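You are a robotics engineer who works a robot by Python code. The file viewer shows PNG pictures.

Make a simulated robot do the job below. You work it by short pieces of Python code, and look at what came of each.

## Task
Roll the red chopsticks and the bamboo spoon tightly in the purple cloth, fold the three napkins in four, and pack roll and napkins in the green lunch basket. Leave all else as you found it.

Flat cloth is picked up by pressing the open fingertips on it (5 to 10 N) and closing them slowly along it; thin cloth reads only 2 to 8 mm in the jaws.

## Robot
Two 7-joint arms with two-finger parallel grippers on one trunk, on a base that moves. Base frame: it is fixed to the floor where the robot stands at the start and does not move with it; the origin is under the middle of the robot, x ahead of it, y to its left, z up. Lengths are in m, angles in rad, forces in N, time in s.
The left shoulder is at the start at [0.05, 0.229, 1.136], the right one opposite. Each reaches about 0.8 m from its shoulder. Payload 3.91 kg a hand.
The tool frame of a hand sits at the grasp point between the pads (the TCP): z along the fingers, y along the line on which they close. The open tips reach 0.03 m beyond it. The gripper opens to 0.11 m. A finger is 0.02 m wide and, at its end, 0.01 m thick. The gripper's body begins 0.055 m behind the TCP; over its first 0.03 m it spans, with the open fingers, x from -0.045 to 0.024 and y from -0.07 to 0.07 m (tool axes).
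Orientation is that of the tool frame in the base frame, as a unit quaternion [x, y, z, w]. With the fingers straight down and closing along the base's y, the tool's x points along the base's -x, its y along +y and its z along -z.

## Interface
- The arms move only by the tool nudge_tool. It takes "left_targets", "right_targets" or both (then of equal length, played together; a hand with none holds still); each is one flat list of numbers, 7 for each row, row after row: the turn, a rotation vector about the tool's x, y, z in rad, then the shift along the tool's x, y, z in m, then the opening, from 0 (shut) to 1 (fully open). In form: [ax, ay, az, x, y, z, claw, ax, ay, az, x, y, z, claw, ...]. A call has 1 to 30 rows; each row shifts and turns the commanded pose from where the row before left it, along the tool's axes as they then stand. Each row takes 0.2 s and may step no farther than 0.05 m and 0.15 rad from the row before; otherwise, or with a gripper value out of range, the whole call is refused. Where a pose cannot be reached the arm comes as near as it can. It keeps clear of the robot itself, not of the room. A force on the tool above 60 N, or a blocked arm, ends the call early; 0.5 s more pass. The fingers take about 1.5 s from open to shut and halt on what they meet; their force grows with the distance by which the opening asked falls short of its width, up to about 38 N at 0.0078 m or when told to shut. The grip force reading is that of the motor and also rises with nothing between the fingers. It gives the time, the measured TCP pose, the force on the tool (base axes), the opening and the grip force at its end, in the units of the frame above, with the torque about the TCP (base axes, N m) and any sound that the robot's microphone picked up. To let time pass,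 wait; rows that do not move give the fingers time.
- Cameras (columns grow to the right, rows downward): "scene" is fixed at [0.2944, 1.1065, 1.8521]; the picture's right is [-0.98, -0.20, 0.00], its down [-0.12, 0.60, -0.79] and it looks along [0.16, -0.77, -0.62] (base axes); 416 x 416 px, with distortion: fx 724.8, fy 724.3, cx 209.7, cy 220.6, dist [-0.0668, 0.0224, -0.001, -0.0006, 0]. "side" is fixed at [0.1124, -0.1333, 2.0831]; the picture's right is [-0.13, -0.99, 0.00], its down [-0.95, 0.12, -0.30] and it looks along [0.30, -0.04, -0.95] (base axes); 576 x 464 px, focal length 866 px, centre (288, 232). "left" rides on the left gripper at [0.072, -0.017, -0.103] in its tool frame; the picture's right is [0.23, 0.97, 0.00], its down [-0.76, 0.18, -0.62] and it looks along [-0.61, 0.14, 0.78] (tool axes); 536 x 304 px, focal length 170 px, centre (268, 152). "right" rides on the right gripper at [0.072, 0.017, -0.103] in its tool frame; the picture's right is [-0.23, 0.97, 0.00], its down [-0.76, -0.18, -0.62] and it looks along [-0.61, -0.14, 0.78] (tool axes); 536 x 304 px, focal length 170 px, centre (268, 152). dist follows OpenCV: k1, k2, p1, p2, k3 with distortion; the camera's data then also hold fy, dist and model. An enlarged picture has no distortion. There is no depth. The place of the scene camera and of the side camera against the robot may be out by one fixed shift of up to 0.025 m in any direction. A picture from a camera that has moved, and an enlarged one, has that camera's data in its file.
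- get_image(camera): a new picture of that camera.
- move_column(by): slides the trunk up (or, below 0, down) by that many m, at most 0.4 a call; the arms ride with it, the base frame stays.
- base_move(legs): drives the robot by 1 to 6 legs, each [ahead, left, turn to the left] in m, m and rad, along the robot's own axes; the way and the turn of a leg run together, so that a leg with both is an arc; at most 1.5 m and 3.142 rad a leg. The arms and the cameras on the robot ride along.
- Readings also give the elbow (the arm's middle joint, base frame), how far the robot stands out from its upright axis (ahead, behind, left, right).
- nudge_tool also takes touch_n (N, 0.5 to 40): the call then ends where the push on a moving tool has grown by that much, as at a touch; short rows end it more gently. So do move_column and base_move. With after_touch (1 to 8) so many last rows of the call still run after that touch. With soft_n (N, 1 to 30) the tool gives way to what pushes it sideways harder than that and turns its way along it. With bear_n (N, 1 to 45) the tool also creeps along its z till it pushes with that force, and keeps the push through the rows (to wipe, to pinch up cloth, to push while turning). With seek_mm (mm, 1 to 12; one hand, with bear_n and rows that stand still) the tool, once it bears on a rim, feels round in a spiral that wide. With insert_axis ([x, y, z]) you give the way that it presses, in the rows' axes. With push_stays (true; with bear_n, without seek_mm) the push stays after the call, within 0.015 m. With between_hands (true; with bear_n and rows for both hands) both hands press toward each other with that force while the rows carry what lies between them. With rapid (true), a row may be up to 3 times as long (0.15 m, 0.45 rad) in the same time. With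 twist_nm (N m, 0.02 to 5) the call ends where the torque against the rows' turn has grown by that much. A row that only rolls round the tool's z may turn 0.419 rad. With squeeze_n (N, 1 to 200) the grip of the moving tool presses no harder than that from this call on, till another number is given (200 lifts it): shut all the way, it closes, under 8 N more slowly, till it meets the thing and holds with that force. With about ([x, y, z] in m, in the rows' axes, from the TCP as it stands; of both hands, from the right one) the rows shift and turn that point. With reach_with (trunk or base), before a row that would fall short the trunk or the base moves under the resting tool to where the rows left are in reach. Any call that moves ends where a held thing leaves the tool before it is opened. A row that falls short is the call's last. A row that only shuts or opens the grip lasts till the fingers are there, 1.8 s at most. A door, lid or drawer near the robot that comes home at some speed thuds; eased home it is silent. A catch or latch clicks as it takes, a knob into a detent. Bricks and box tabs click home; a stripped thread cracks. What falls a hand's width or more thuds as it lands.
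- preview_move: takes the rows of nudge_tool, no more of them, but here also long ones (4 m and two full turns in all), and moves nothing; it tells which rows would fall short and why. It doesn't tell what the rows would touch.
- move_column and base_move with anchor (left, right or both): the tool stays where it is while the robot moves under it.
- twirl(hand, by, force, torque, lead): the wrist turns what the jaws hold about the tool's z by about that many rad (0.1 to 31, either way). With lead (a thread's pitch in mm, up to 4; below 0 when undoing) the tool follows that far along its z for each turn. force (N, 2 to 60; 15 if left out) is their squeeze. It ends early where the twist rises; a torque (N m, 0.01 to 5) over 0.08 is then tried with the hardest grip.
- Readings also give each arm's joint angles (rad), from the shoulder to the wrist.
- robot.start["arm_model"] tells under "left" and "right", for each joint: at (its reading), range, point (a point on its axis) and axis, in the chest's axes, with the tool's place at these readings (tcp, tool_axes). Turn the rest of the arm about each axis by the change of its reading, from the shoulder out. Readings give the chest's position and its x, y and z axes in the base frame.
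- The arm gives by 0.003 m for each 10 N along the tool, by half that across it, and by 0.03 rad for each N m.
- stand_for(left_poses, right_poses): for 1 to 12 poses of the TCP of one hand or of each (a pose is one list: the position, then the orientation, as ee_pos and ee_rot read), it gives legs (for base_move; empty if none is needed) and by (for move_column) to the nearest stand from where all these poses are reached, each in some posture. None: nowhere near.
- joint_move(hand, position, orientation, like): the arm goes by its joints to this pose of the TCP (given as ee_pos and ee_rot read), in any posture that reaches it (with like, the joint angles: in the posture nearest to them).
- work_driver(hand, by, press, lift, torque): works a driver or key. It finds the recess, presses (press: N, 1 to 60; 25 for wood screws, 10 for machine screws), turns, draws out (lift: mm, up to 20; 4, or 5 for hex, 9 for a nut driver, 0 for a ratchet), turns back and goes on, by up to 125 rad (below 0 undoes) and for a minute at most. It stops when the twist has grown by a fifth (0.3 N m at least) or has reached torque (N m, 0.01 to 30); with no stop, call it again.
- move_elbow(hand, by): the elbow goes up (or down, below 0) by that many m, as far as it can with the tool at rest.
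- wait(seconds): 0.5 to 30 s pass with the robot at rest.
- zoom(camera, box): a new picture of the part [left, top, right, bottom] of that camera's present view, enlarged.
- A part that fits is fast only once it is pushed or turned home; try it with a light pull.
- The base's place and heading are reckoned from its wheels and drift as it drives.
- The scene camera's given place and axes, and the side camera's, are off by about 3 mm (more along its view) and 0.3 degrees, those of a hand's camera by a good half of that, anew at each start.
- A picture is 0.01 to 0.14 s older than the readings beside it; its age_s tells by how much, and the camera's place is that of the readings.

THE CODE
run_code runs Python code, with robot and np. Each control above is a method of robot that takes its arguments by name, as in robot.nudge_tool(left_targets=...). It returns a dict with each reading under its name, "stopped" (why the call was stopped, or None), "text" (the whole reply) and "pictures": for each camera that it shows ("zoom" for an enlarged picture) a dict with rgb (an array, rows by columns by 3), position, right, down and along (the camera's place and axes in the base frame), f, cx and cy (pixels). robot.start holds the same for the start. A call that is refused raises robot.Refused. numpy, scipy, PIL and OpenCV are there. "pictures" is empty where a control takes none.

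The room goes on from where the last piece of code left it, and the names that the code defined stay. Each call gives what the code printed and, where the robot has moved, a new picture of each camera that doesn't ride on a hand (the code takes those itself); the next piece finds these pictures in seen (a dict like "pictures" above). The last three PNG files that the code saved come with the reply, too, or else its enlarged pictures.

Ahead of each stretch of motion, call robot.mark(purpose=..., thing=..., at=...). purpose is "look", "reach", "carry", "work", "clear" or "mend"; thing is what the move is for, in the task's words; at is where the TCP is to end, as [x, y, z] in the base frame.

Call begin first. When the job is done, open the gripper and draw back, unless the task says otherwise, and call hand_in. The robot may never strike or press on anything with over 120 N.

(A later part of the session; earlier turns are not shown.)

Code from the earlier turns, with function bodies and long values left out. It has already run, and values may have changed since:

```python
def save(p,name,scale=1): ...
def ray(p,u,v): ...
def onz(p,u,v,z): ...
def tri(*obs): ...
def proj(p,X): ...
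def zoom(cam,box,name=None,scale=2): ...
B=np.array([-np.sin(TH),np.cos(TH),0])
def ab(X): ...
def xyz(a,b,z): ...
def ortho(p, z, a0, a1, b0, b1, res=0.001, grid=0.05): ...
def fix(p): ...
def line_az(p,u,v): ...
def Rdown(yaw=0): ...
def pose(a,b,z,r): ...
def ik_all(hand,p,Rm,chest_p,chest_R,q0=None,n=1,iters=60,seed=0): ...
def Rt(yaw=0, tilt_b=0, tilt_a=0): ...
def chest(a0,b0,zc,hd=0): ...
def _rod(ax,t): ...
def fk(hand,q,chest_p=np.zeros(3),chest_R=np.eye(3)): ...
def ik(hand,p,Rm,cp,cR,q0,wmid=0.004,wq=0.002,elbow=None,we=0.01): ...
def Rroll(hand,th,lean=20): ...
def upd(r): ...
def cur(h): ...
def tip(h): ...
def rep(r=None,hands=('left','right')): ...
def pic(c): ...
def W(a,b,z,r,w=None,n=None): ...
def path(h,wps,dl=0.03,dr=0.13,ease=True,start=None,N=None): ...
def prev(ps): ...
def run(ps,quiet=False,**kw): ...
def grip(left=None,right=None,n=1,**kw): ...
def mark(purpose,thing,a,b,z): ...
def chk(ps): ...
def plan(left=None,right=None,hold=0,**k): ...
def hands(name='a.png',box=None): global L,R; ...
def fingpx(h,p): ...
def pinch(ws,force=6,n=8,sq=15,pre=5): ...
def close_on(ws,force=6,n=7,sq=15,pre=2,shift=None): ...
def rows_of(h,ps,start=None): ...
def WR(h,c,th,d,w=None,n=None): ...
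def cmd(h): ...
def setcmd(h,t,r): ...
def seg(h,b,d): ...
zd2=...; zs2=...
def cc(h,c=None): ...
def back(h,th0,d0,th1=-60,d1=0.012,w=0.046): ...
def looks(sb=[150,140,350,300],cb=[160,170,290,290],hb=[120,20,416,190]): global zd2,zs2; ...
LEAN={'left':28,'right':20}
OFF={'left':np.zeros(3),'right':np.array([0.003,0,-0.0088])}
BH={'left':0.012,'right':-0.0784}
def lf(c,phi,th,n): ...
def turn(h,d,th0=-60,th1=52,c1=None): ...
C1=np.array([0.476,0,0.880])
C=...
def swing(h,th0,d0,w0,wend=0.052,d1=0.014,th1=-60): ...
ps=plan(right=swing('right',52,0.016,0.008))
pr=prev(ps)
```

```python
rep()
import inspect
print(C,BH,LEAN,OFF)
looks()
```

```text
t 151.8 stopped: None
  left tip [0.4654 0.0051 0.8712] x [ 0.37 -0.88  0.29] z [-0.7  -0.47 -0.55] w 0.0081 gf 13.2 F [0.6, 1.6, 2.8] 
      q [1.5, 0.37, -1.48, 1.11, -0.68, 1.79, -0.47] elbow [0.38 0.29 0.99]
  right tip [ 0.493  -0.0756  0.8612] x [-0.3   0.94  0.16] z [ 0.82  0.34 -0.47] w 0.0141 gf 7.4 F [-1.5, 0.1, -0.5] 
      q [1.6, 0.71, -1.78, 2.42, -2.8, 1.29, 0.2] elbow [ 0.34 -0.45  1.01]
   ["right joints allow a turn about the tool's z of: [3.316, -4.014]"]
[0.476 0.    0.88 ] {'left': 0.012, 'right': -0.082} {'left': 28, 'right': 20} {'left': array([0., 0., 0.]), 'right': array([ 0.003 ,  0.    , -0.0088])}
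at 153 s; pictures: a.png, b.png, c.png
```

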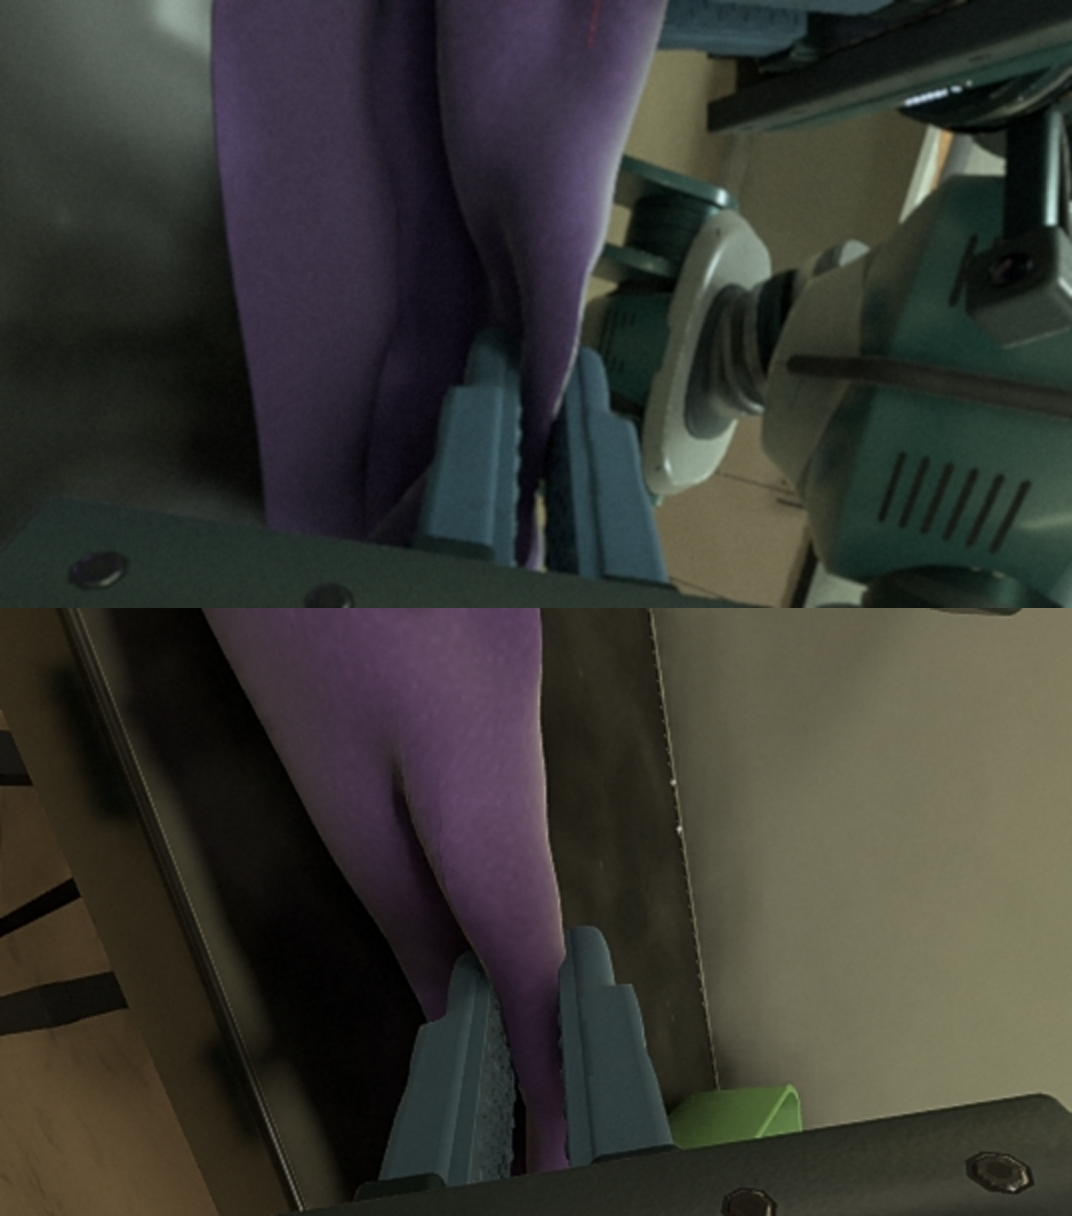

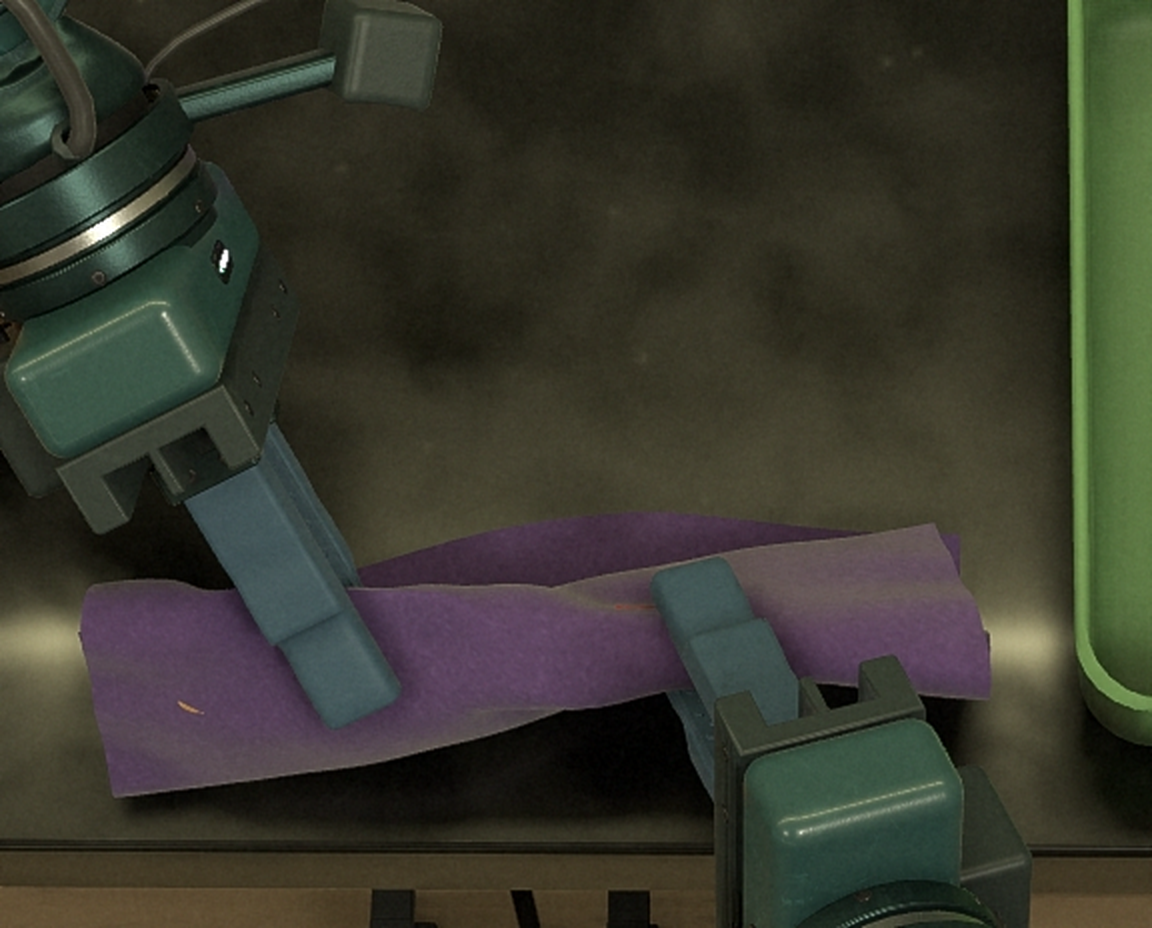

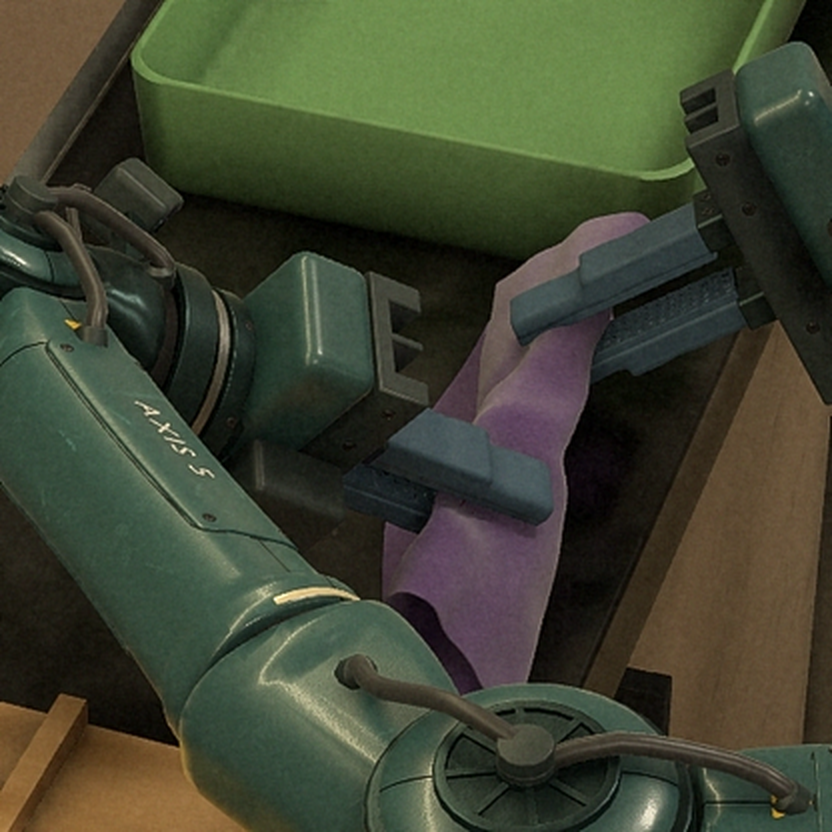

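```python
mark('work','roll the purple cloth round chopsticks and spoon',0.49,-0.076,0.86)
r=grip(right=0,n=2,squeeze_n=15)
ps=plan(left=swing('left',52,0.016,0.008));pr=prev(ps)
print(r['text'])
```

```text
t 153.7 stopped: None
  right tip [ 0.493  -0.0757  0.8616] x [-0.3   0.94  0.17] z [ 0.82  0.34 -0.47] w 0.0125 gf 12.6 F [-1.1, 0.5, 0.1] 
      q [1.62, 0.71, -1.8, 2.42, -2.8, 1.28, 0.22] elbow [ 0.34 -0.45  1.01]
   ["right joints allow a turn about the tool's z of: [3.316, -4.014]"]
preview [22] every row is in reach
time_s: 153.7
left_ee_pos: [0.485, -0.0427, 0.8873]
left_ee_rot: [0.658, -0.585, -0.176, 0.441]
left_wrist_force: [1.2, 1.8, 1.3]
left_mean force: [1.22, 1.79, 1.42]
left_torque: [-0.01, -0.14, 0.26]
left_grip_width: 0.0084
left_grasp_force: 13.6
left_joint angles: [1.497, 0.372, -1.485, 1.115, -0.679, 1.787, -0.464]
left_elbow: [0.4171, 0.2429, 0.987]
right_ee_pos: [0.4539, -0.1445, 0.8757]
right_ee_rot: [0.582, 0.629, 0.437, 0.273]
right_wrist_force: [-1.1, 0.5, 0.1]
right_mean force: [-1.31, 0.43, -0.07]
right_torque: [-0.13, 0.04, -0.02]
right_grip_width: 0.0125
right_grasp_force: 12.6
right_joint angles: [1.616, 0.71, -1.798, 2.421, -2.803, 1.285, 0.216]
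right_elbow: [0.2791, -0.4852, 1.0141]
right joints allow a turn about the tool's z of: [3.316, -4.014]
trunk travel left (down, up): [-0.226, 0.277]
robot x, y, heading: [0.0328, -0.0378, -0.121]
stands out: [0.64, 0.3, 0.39, 0.48]
chest position: [0.0343, -0.0354, 1.0071]
chest axes: [[0.9925, -0.122, 0.0], [0.122, 0.9925, 0.0], [0.0, 0.0, 1.0]]
at 154 s; pictures: scene, side
```

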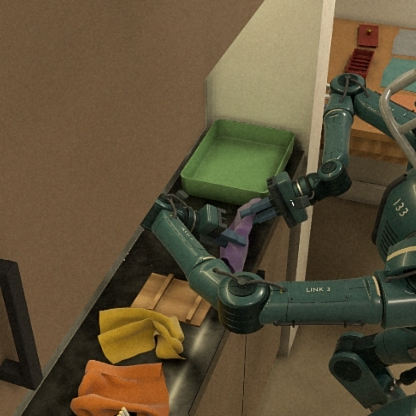

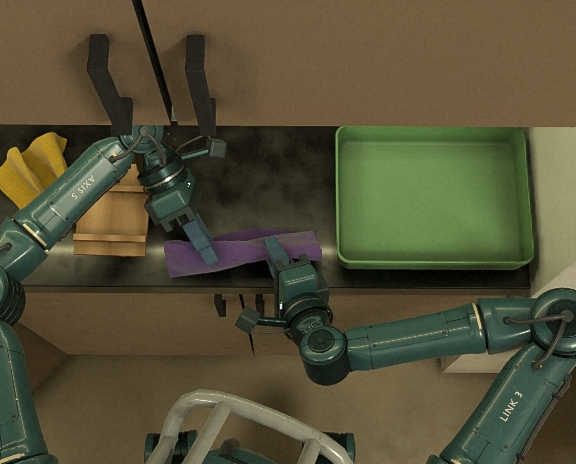

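```python
mark('work','roll the purple cloth: left hand regrips',0.488,0.006,0.874)
r=run(ps)
looks()
```

```text
t 158.5 stopped: None
  left tip [0.4859 0.006  0.8742] x [-0.4  -0.88  0.24] z [ 0.76 -0.47 -0.45] w 0.0517 gf 0.1 F [-0.4, -2.1, -1.5] 
      q [1.52, 0.8, -1.66, 2.43, -2.77, 1.11, 0.09] elbow [0.32 0.41 0.99]
   ["left joints allow a turn about the tool's z of: [3.491, -4.014]"]
at 160 s; pictures: scene, side, a.png, b.png, c.png
```

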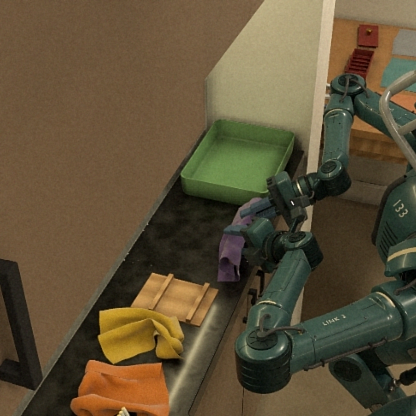

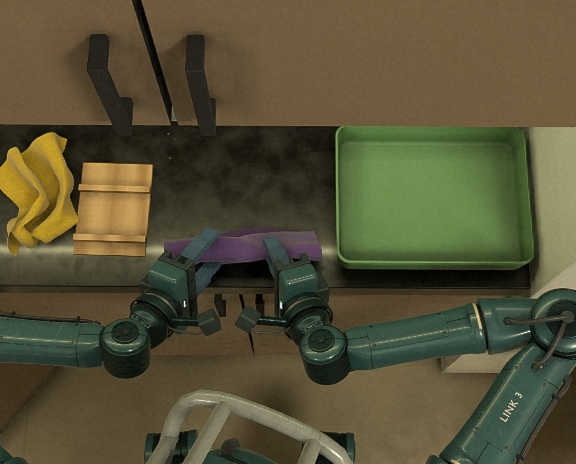

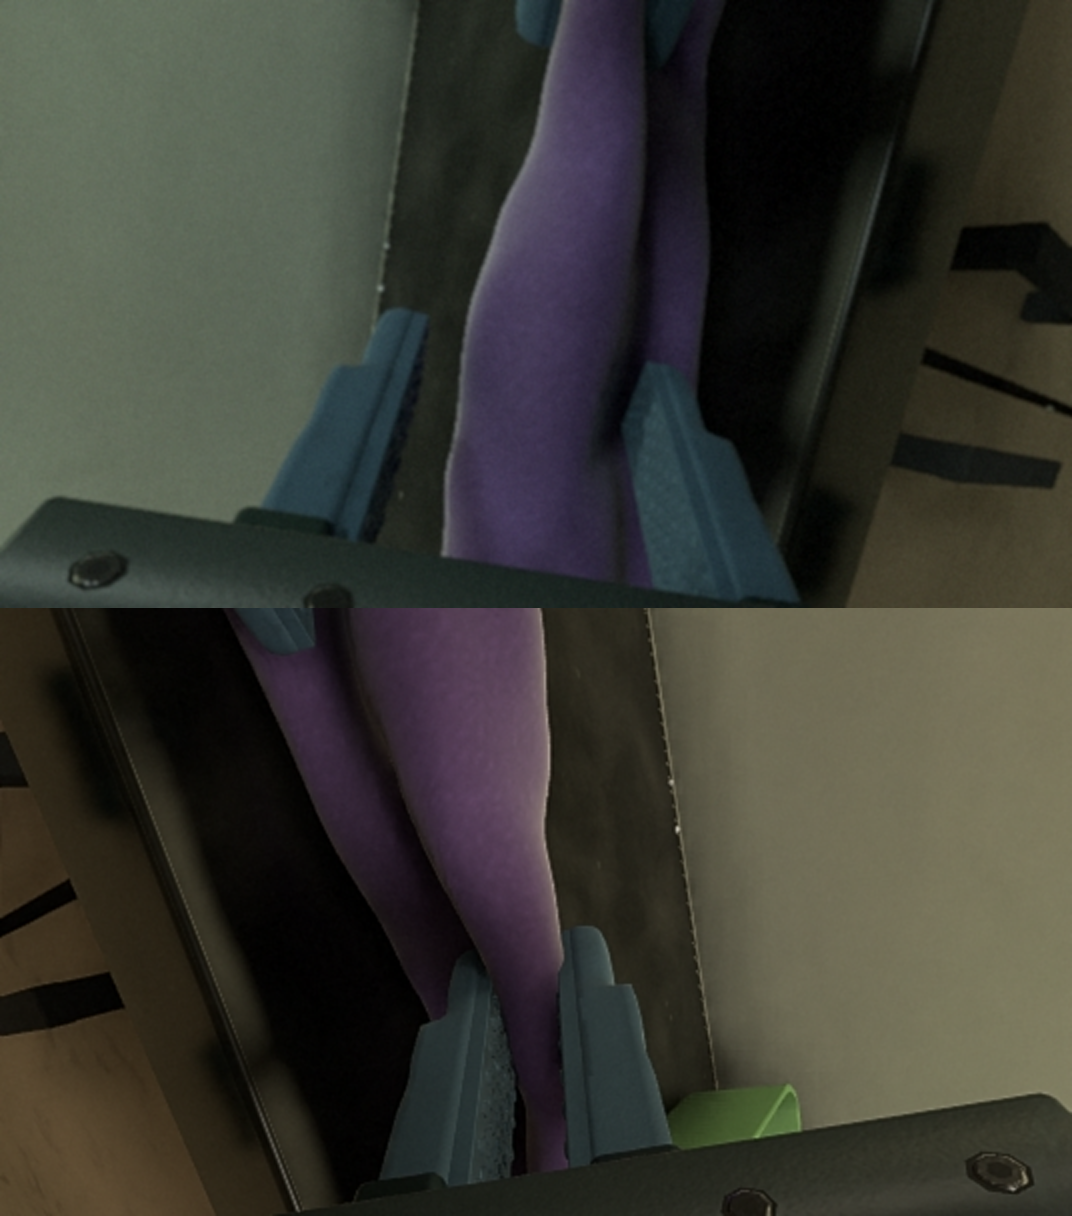

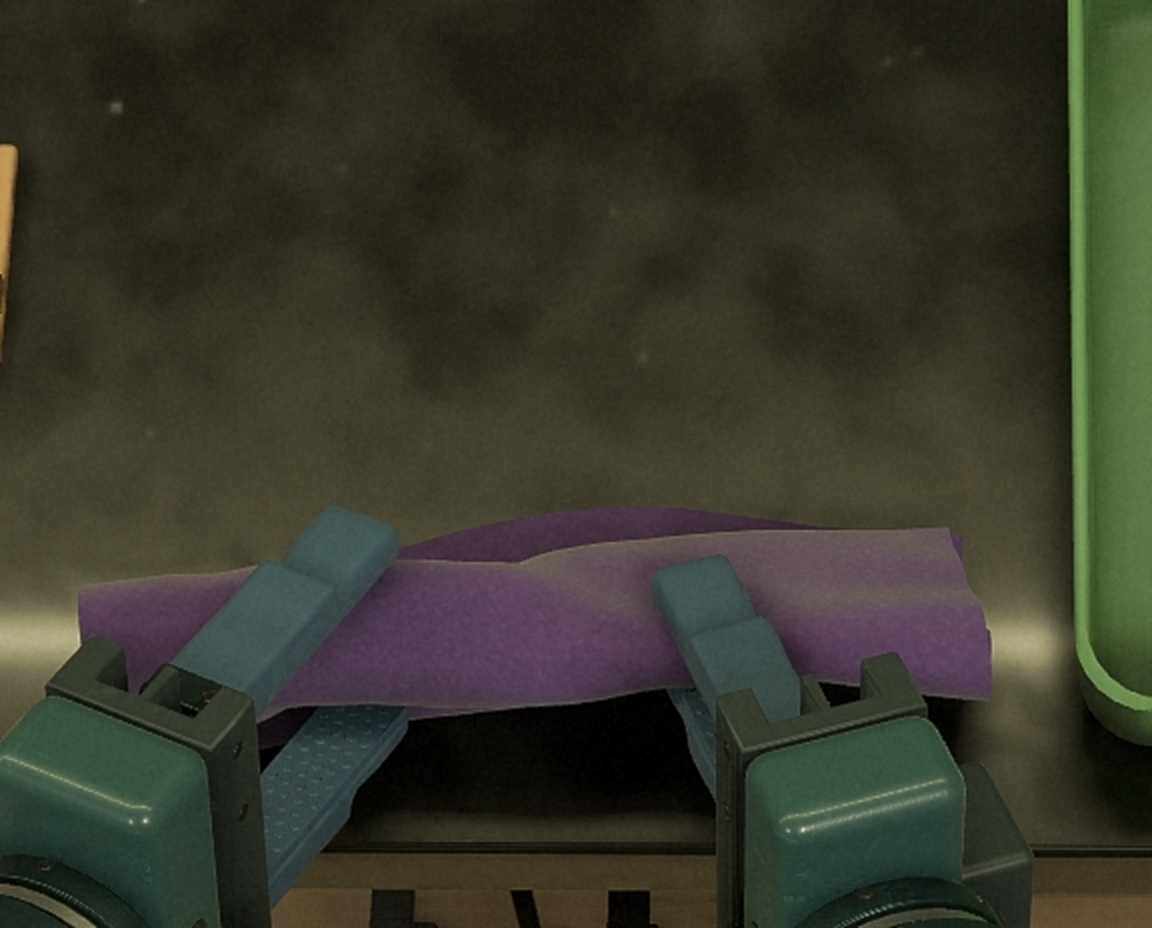

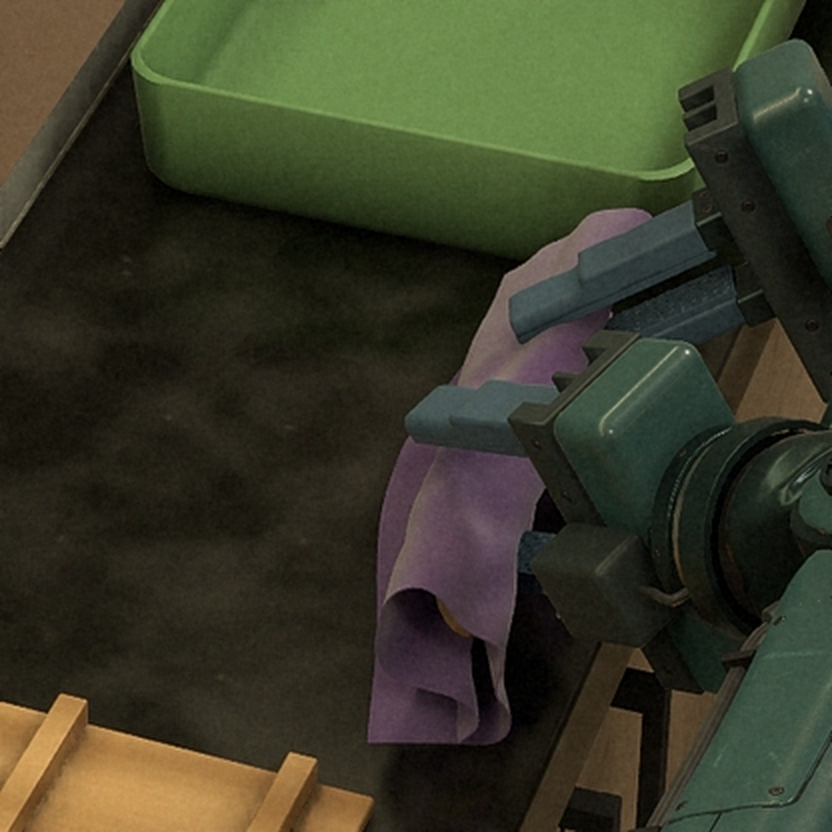

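```python
z1=fix(zoom('scene',[205,235,260,290],'a.png'))
hands('b.png')
```

```text
at 160 s; pictures: a.png, b.png
```

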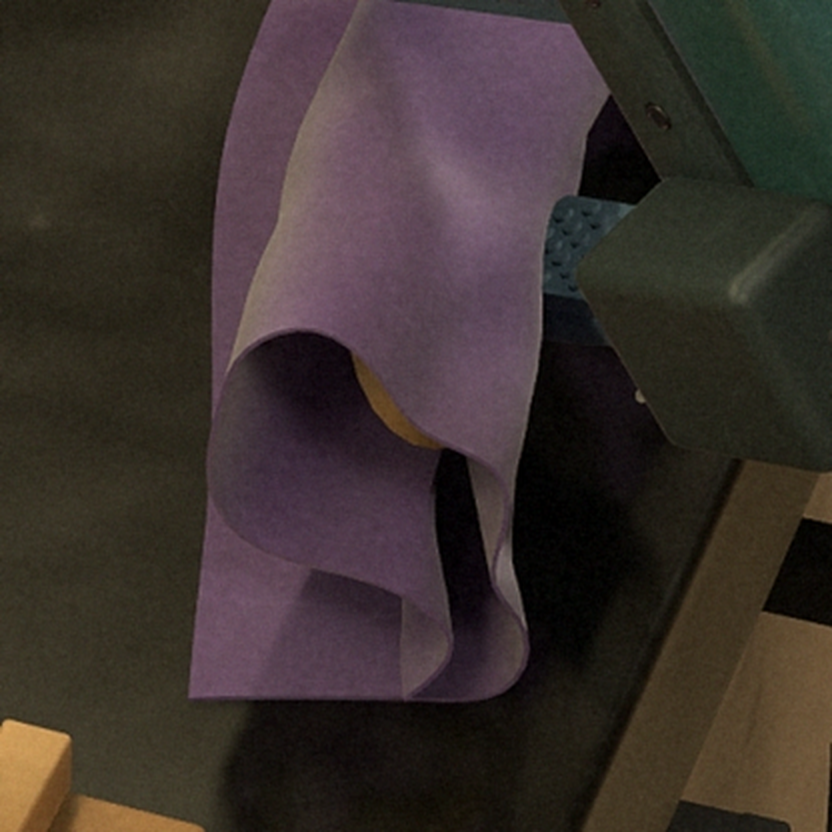

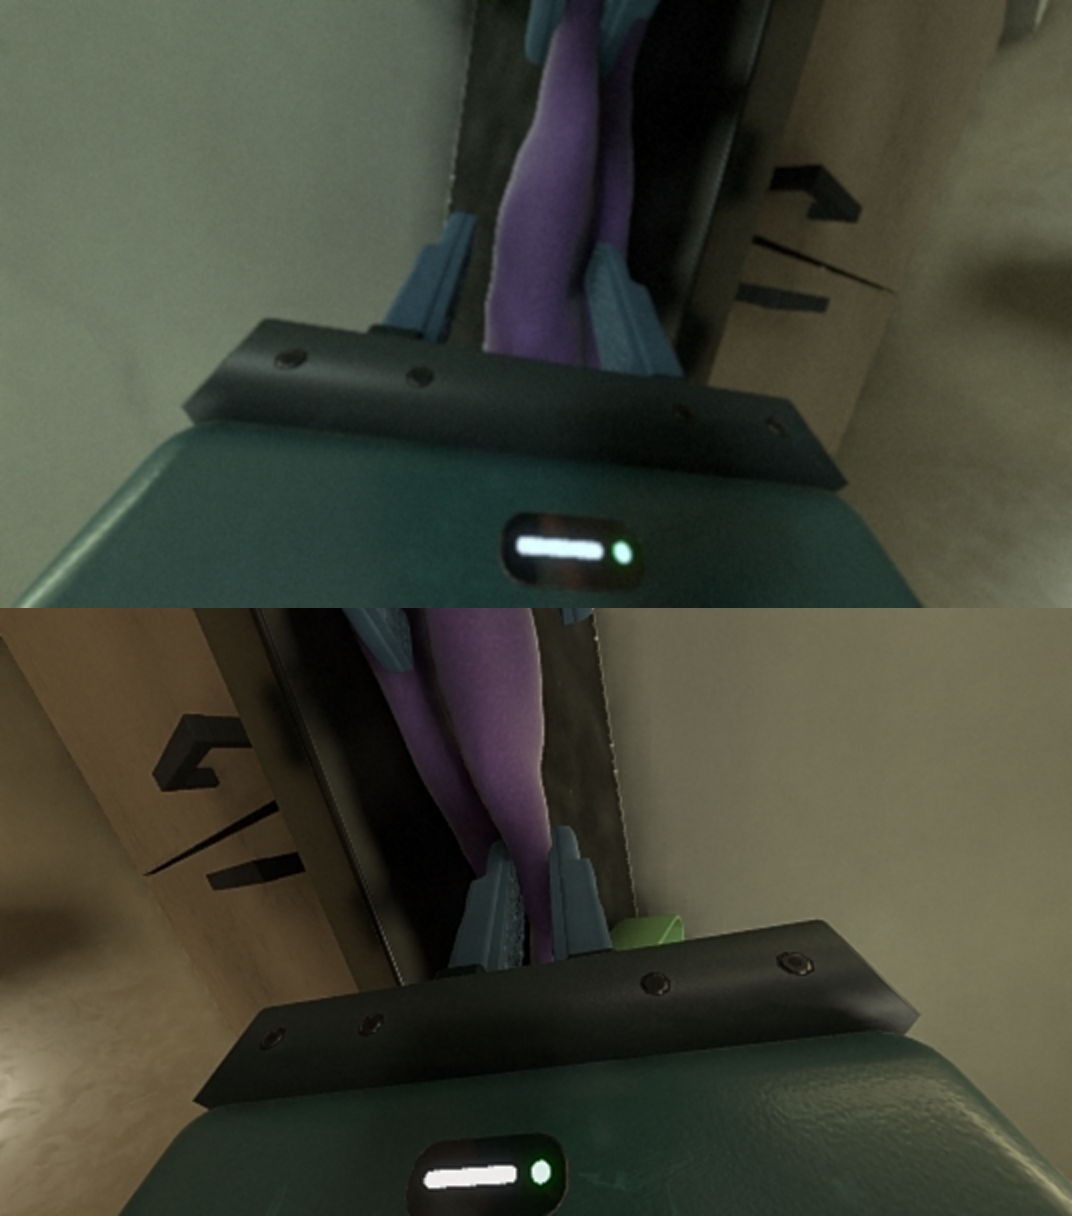

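```python
mark('work','roll the purple cloth round chopsticks and spoon',0.465,0.005,0.871)
r=run(plan(left=[WR('left',cc('left'),-60,0.018,0.03,n=3),WR('left',cc('left'),-60,0.018,0.0,n=3)],hold=3),squeeze_n=14)
ps=plan(left=turn('left',0.018),right=turn('right',0.018));pr=prev(ps)
looks()
```

```text
t 163.8 stopped: None
  left tip [0.4911 0.0027 0.8714] x [-0.41 -0.88  0.24] z [ 0.77 -0.47 -0.44] w 0.0222 gf 11.8 F [-0.1, -1.8, -1.2] 
      q [1.51, 0.79, -1.66, 2.41, -2.8, 1.1, 0.09] elbow [0.32 0.41 0.99]
   ["left joints allow a turn about the tool's z of: [3.316, -4.014]"]
preview [17, 17] every row is in reach
at 165 s; pictures: scene, side, a.png, b.png, c.png
```

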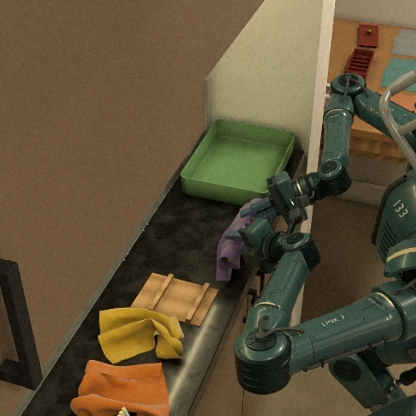

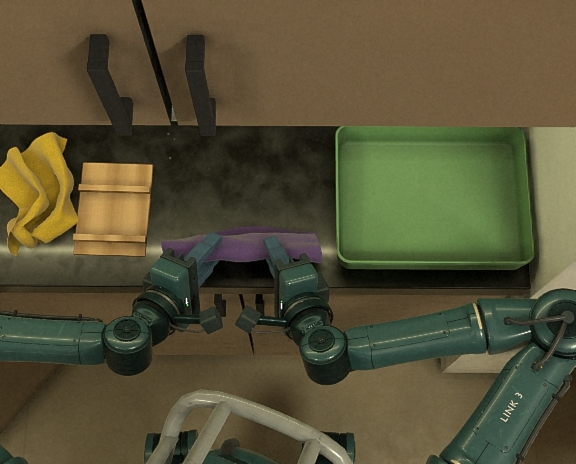

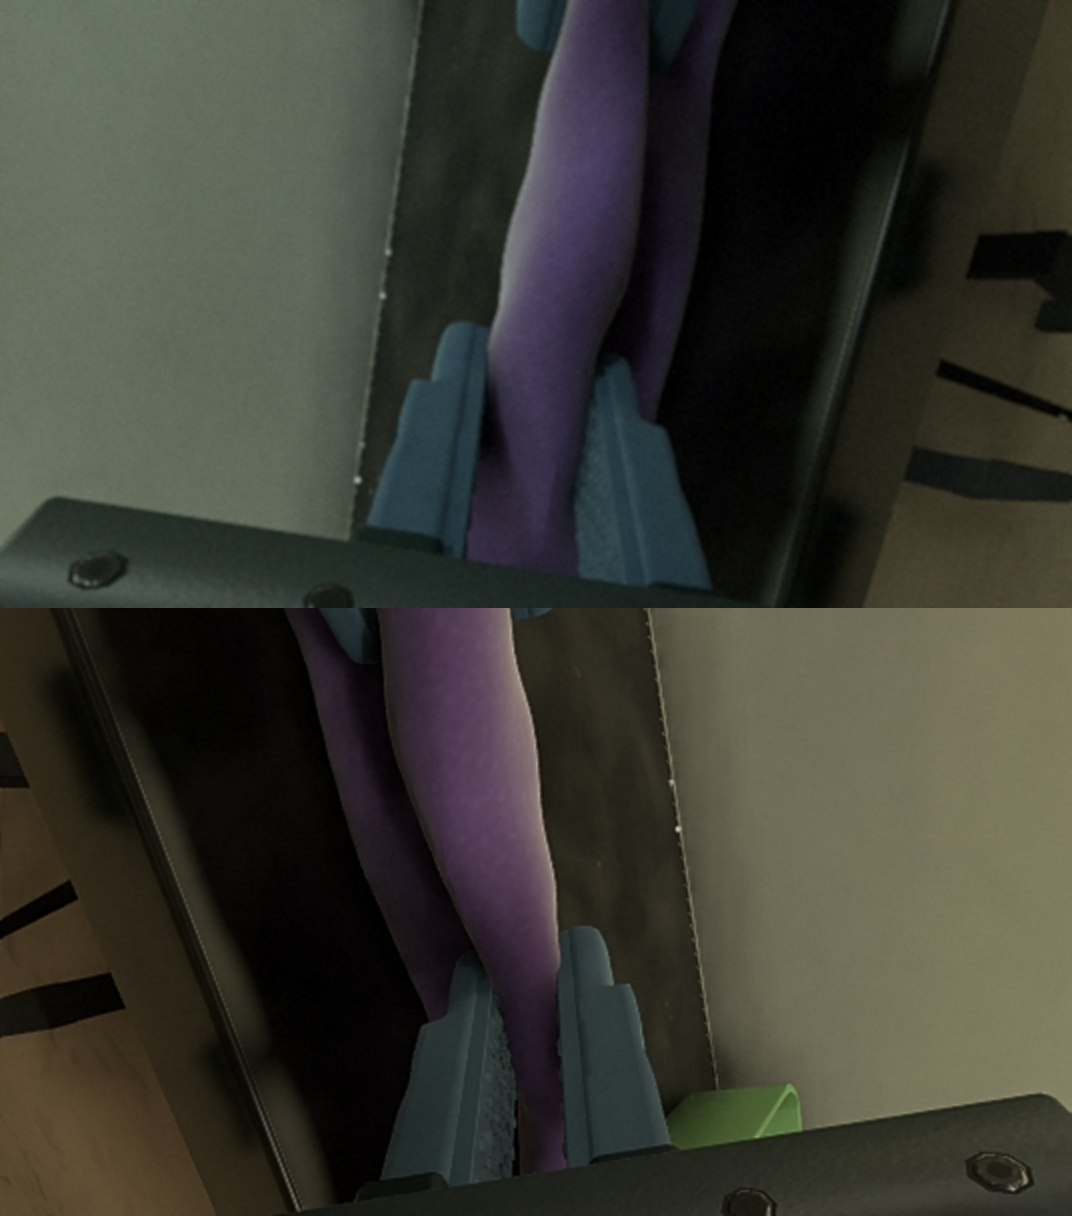

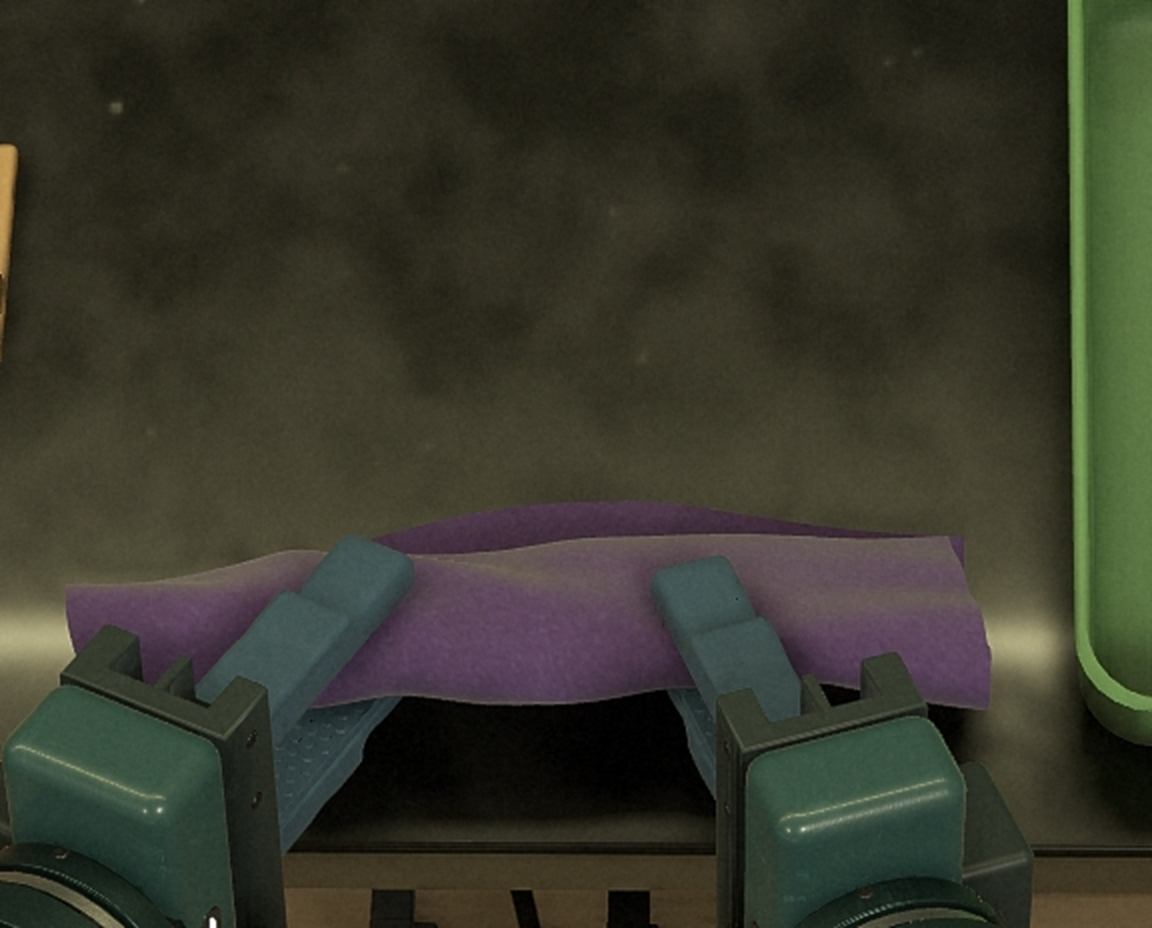

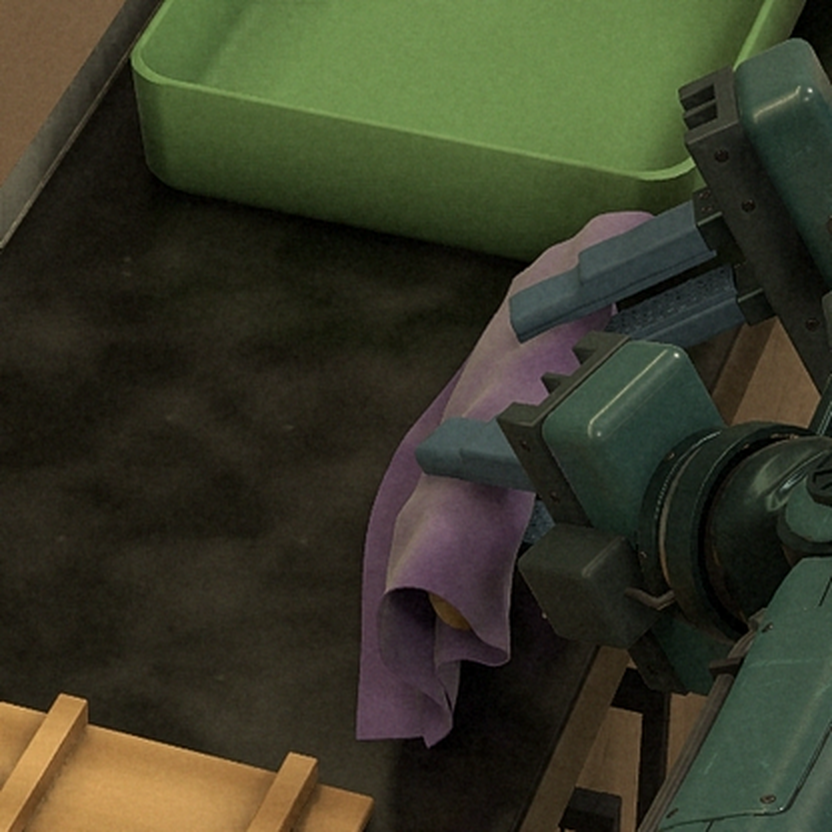

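```python
r=run(ps)
looks()
```

```text
t 169.1 stopped: None
  left tip [0.4627 0.0036 0.8705] x [ 0.36 -0.88  0.29] z [-0.7  -0.47 -0.54] w 0.0119 gf 13.5 F [-0.5, 0.9, 2.7] 
      q [1.5, 0.37, -1.5, 1.13, -0.66, 1.78, -0.48] elbow [0.38 0.29 0.99]
  right tip [ 0.466  -0.0758  0.8602] x [0.27 0.94 0.2 ] z [-0.74  0.34 -0.58] w 0.0108 gf 16.7 F [0.8, -0.4, -1.9] 
      q [1.53, 0.32, -1.56, 1.04, -0.7, 1.89, -0.52] elbow [ 0.39 -0.34  0.99]
   ["left joints allow a turn about the tool's z of: [2.618, -4.014]", "right joints allow a turn about the tool's z of: [4.014, -2.618]"]
at 171 s; pictures: scene, side, a.png, b.png, c.png
```

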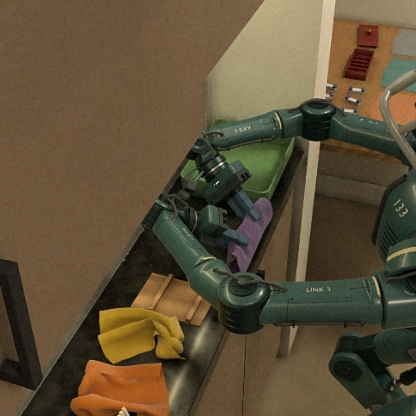

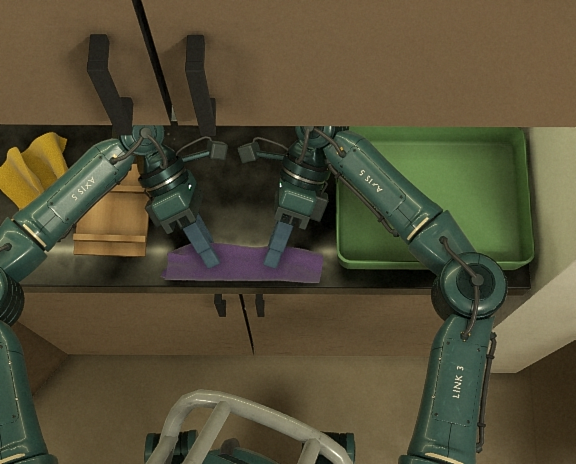

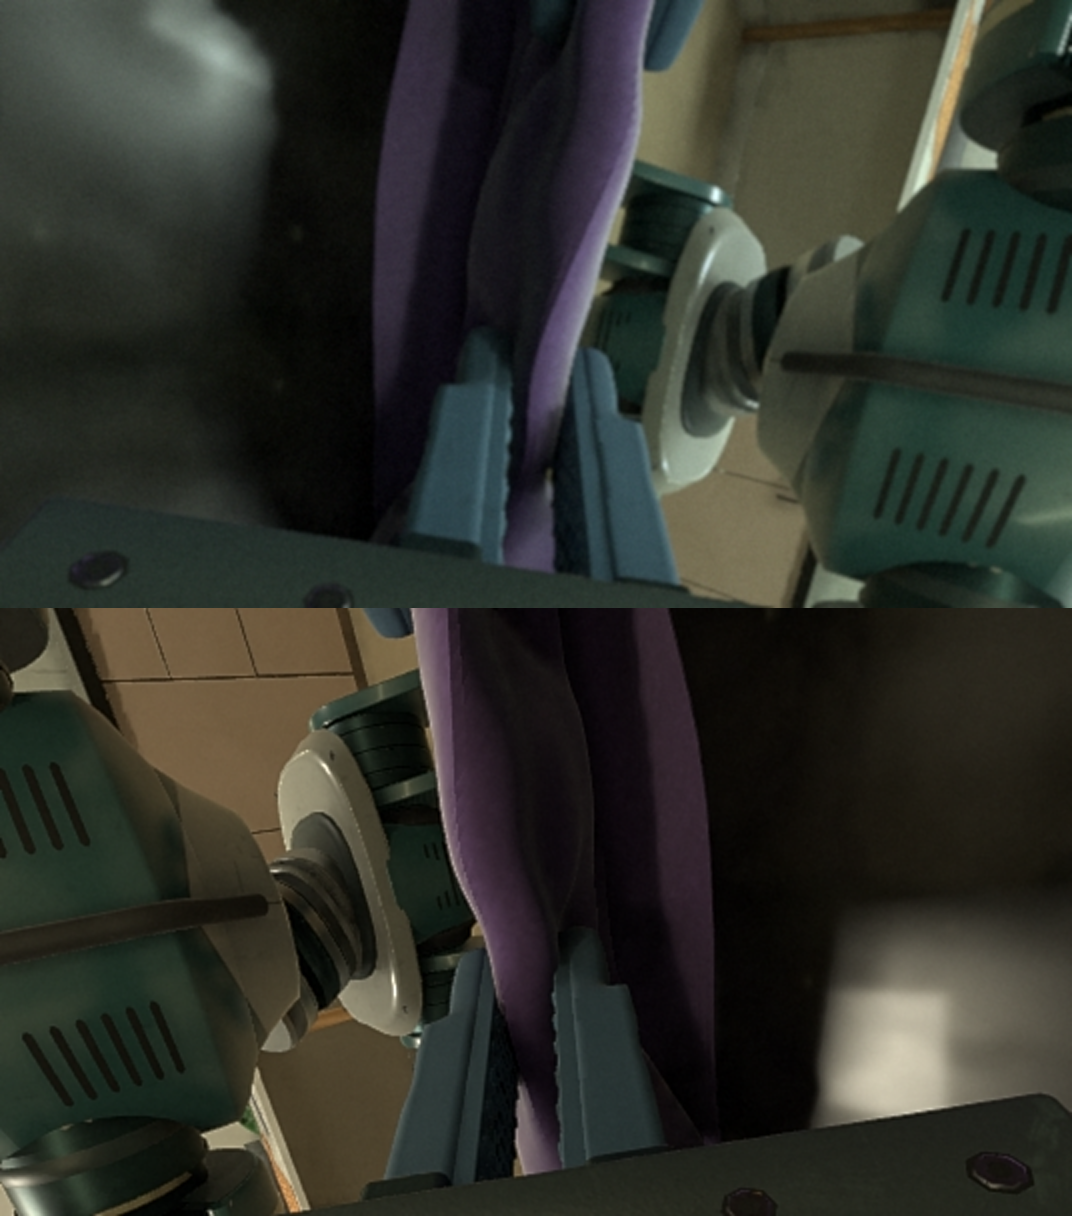

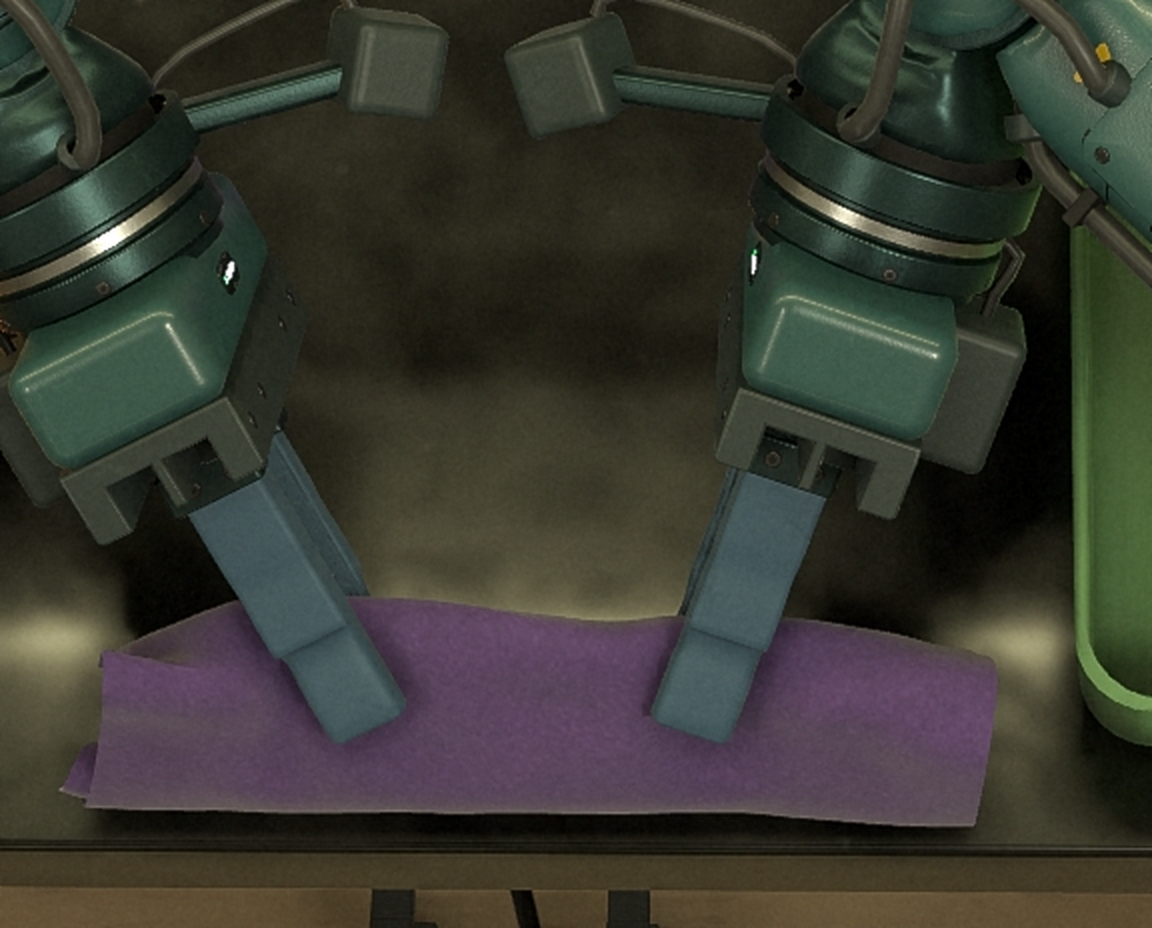

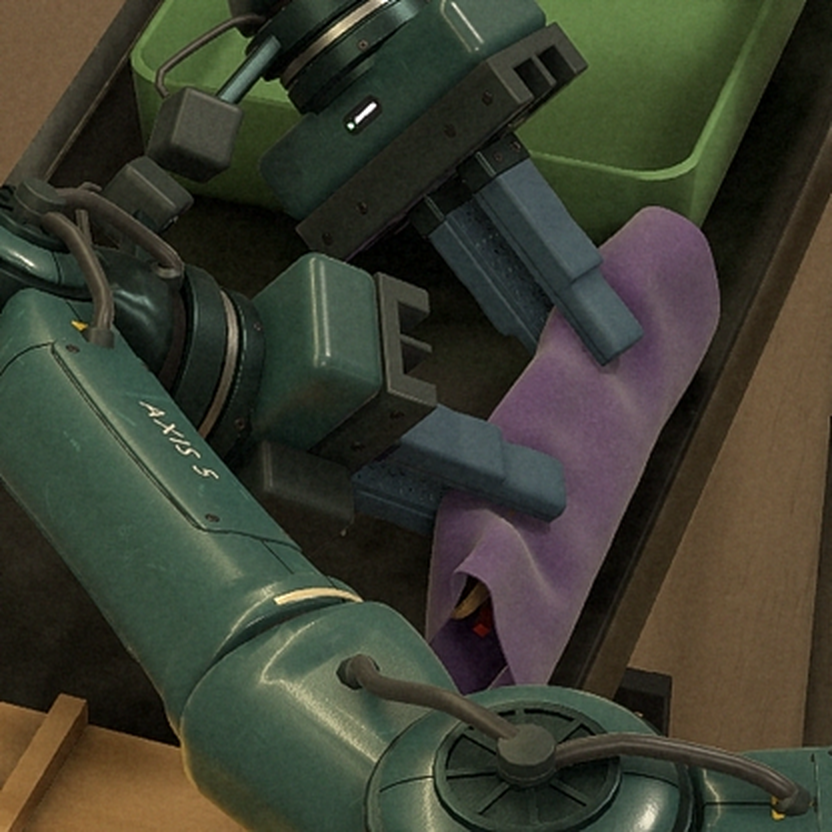

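```python
def onb(p,u,v,b):
    d=p['along']+p['right']*(u-p['cx'])/p['f']+p['down']*(v-p['cy'])/p['f']
    s=(b-p['position']@B)/(d@B);return ab(p['position']+s*d)
for nm,uv in [('spoon',(468,605)),('chop',(482,628)),('top',(470,570))]:
    print(nm,[np.round(onb(zs2,uv[0]/2,uv[1]/2,b),4) for b in(0.06,0.07,0.08)])
for uv in[(90,805),(105,655),(500,605),(500,812),(975,825),(995,660),(340,740),(720,740)]:
    print(uv,np.round(onz(zd2,uv[0]/2,uv[1]/2,0.875),4))
z1=fix(zoom('scene',[210,225,270,285],'a.png'))
hands('b.png')
```

```text
spoon [array([0.4667, 0.06  , 0.8734]), array([0.4638, 0.07  , 0.8825]), array([0.4609, 0.08  , 0.8916])]
chop [array([0.4618, 0.06  , 0.8649]), array([0.4589, 0.07  , 0.8741]), array([0.4561, 0.08  , 0.8832])]
top [array([0.4663, 0.06  , 0.8885]), array([0.4635, 0.07  , 0.8974]), array([0.4606, 0.08  , 0.9063])]
(90, 805) [0.4409 0.0178 0.875 ]
(105, 655) [0.4795 0.0107 0.875 ]
(500, 605) [ 0.48  -0.09   0.875]
(500, 812) [ 0.4261 -0.0841  0.875 ]
(975, 825) [ 0.4076 -0.2019  0.875 ]
(995, 660) [ 0.4496 -0.2129  0.875 ]
(340, 740) [ 0.4498 -0.0461  0.875 ]
(720, 740) [ 0.4376 -0.1412  0.875 ]
at 174 s; pictures: a.png, b.png
```

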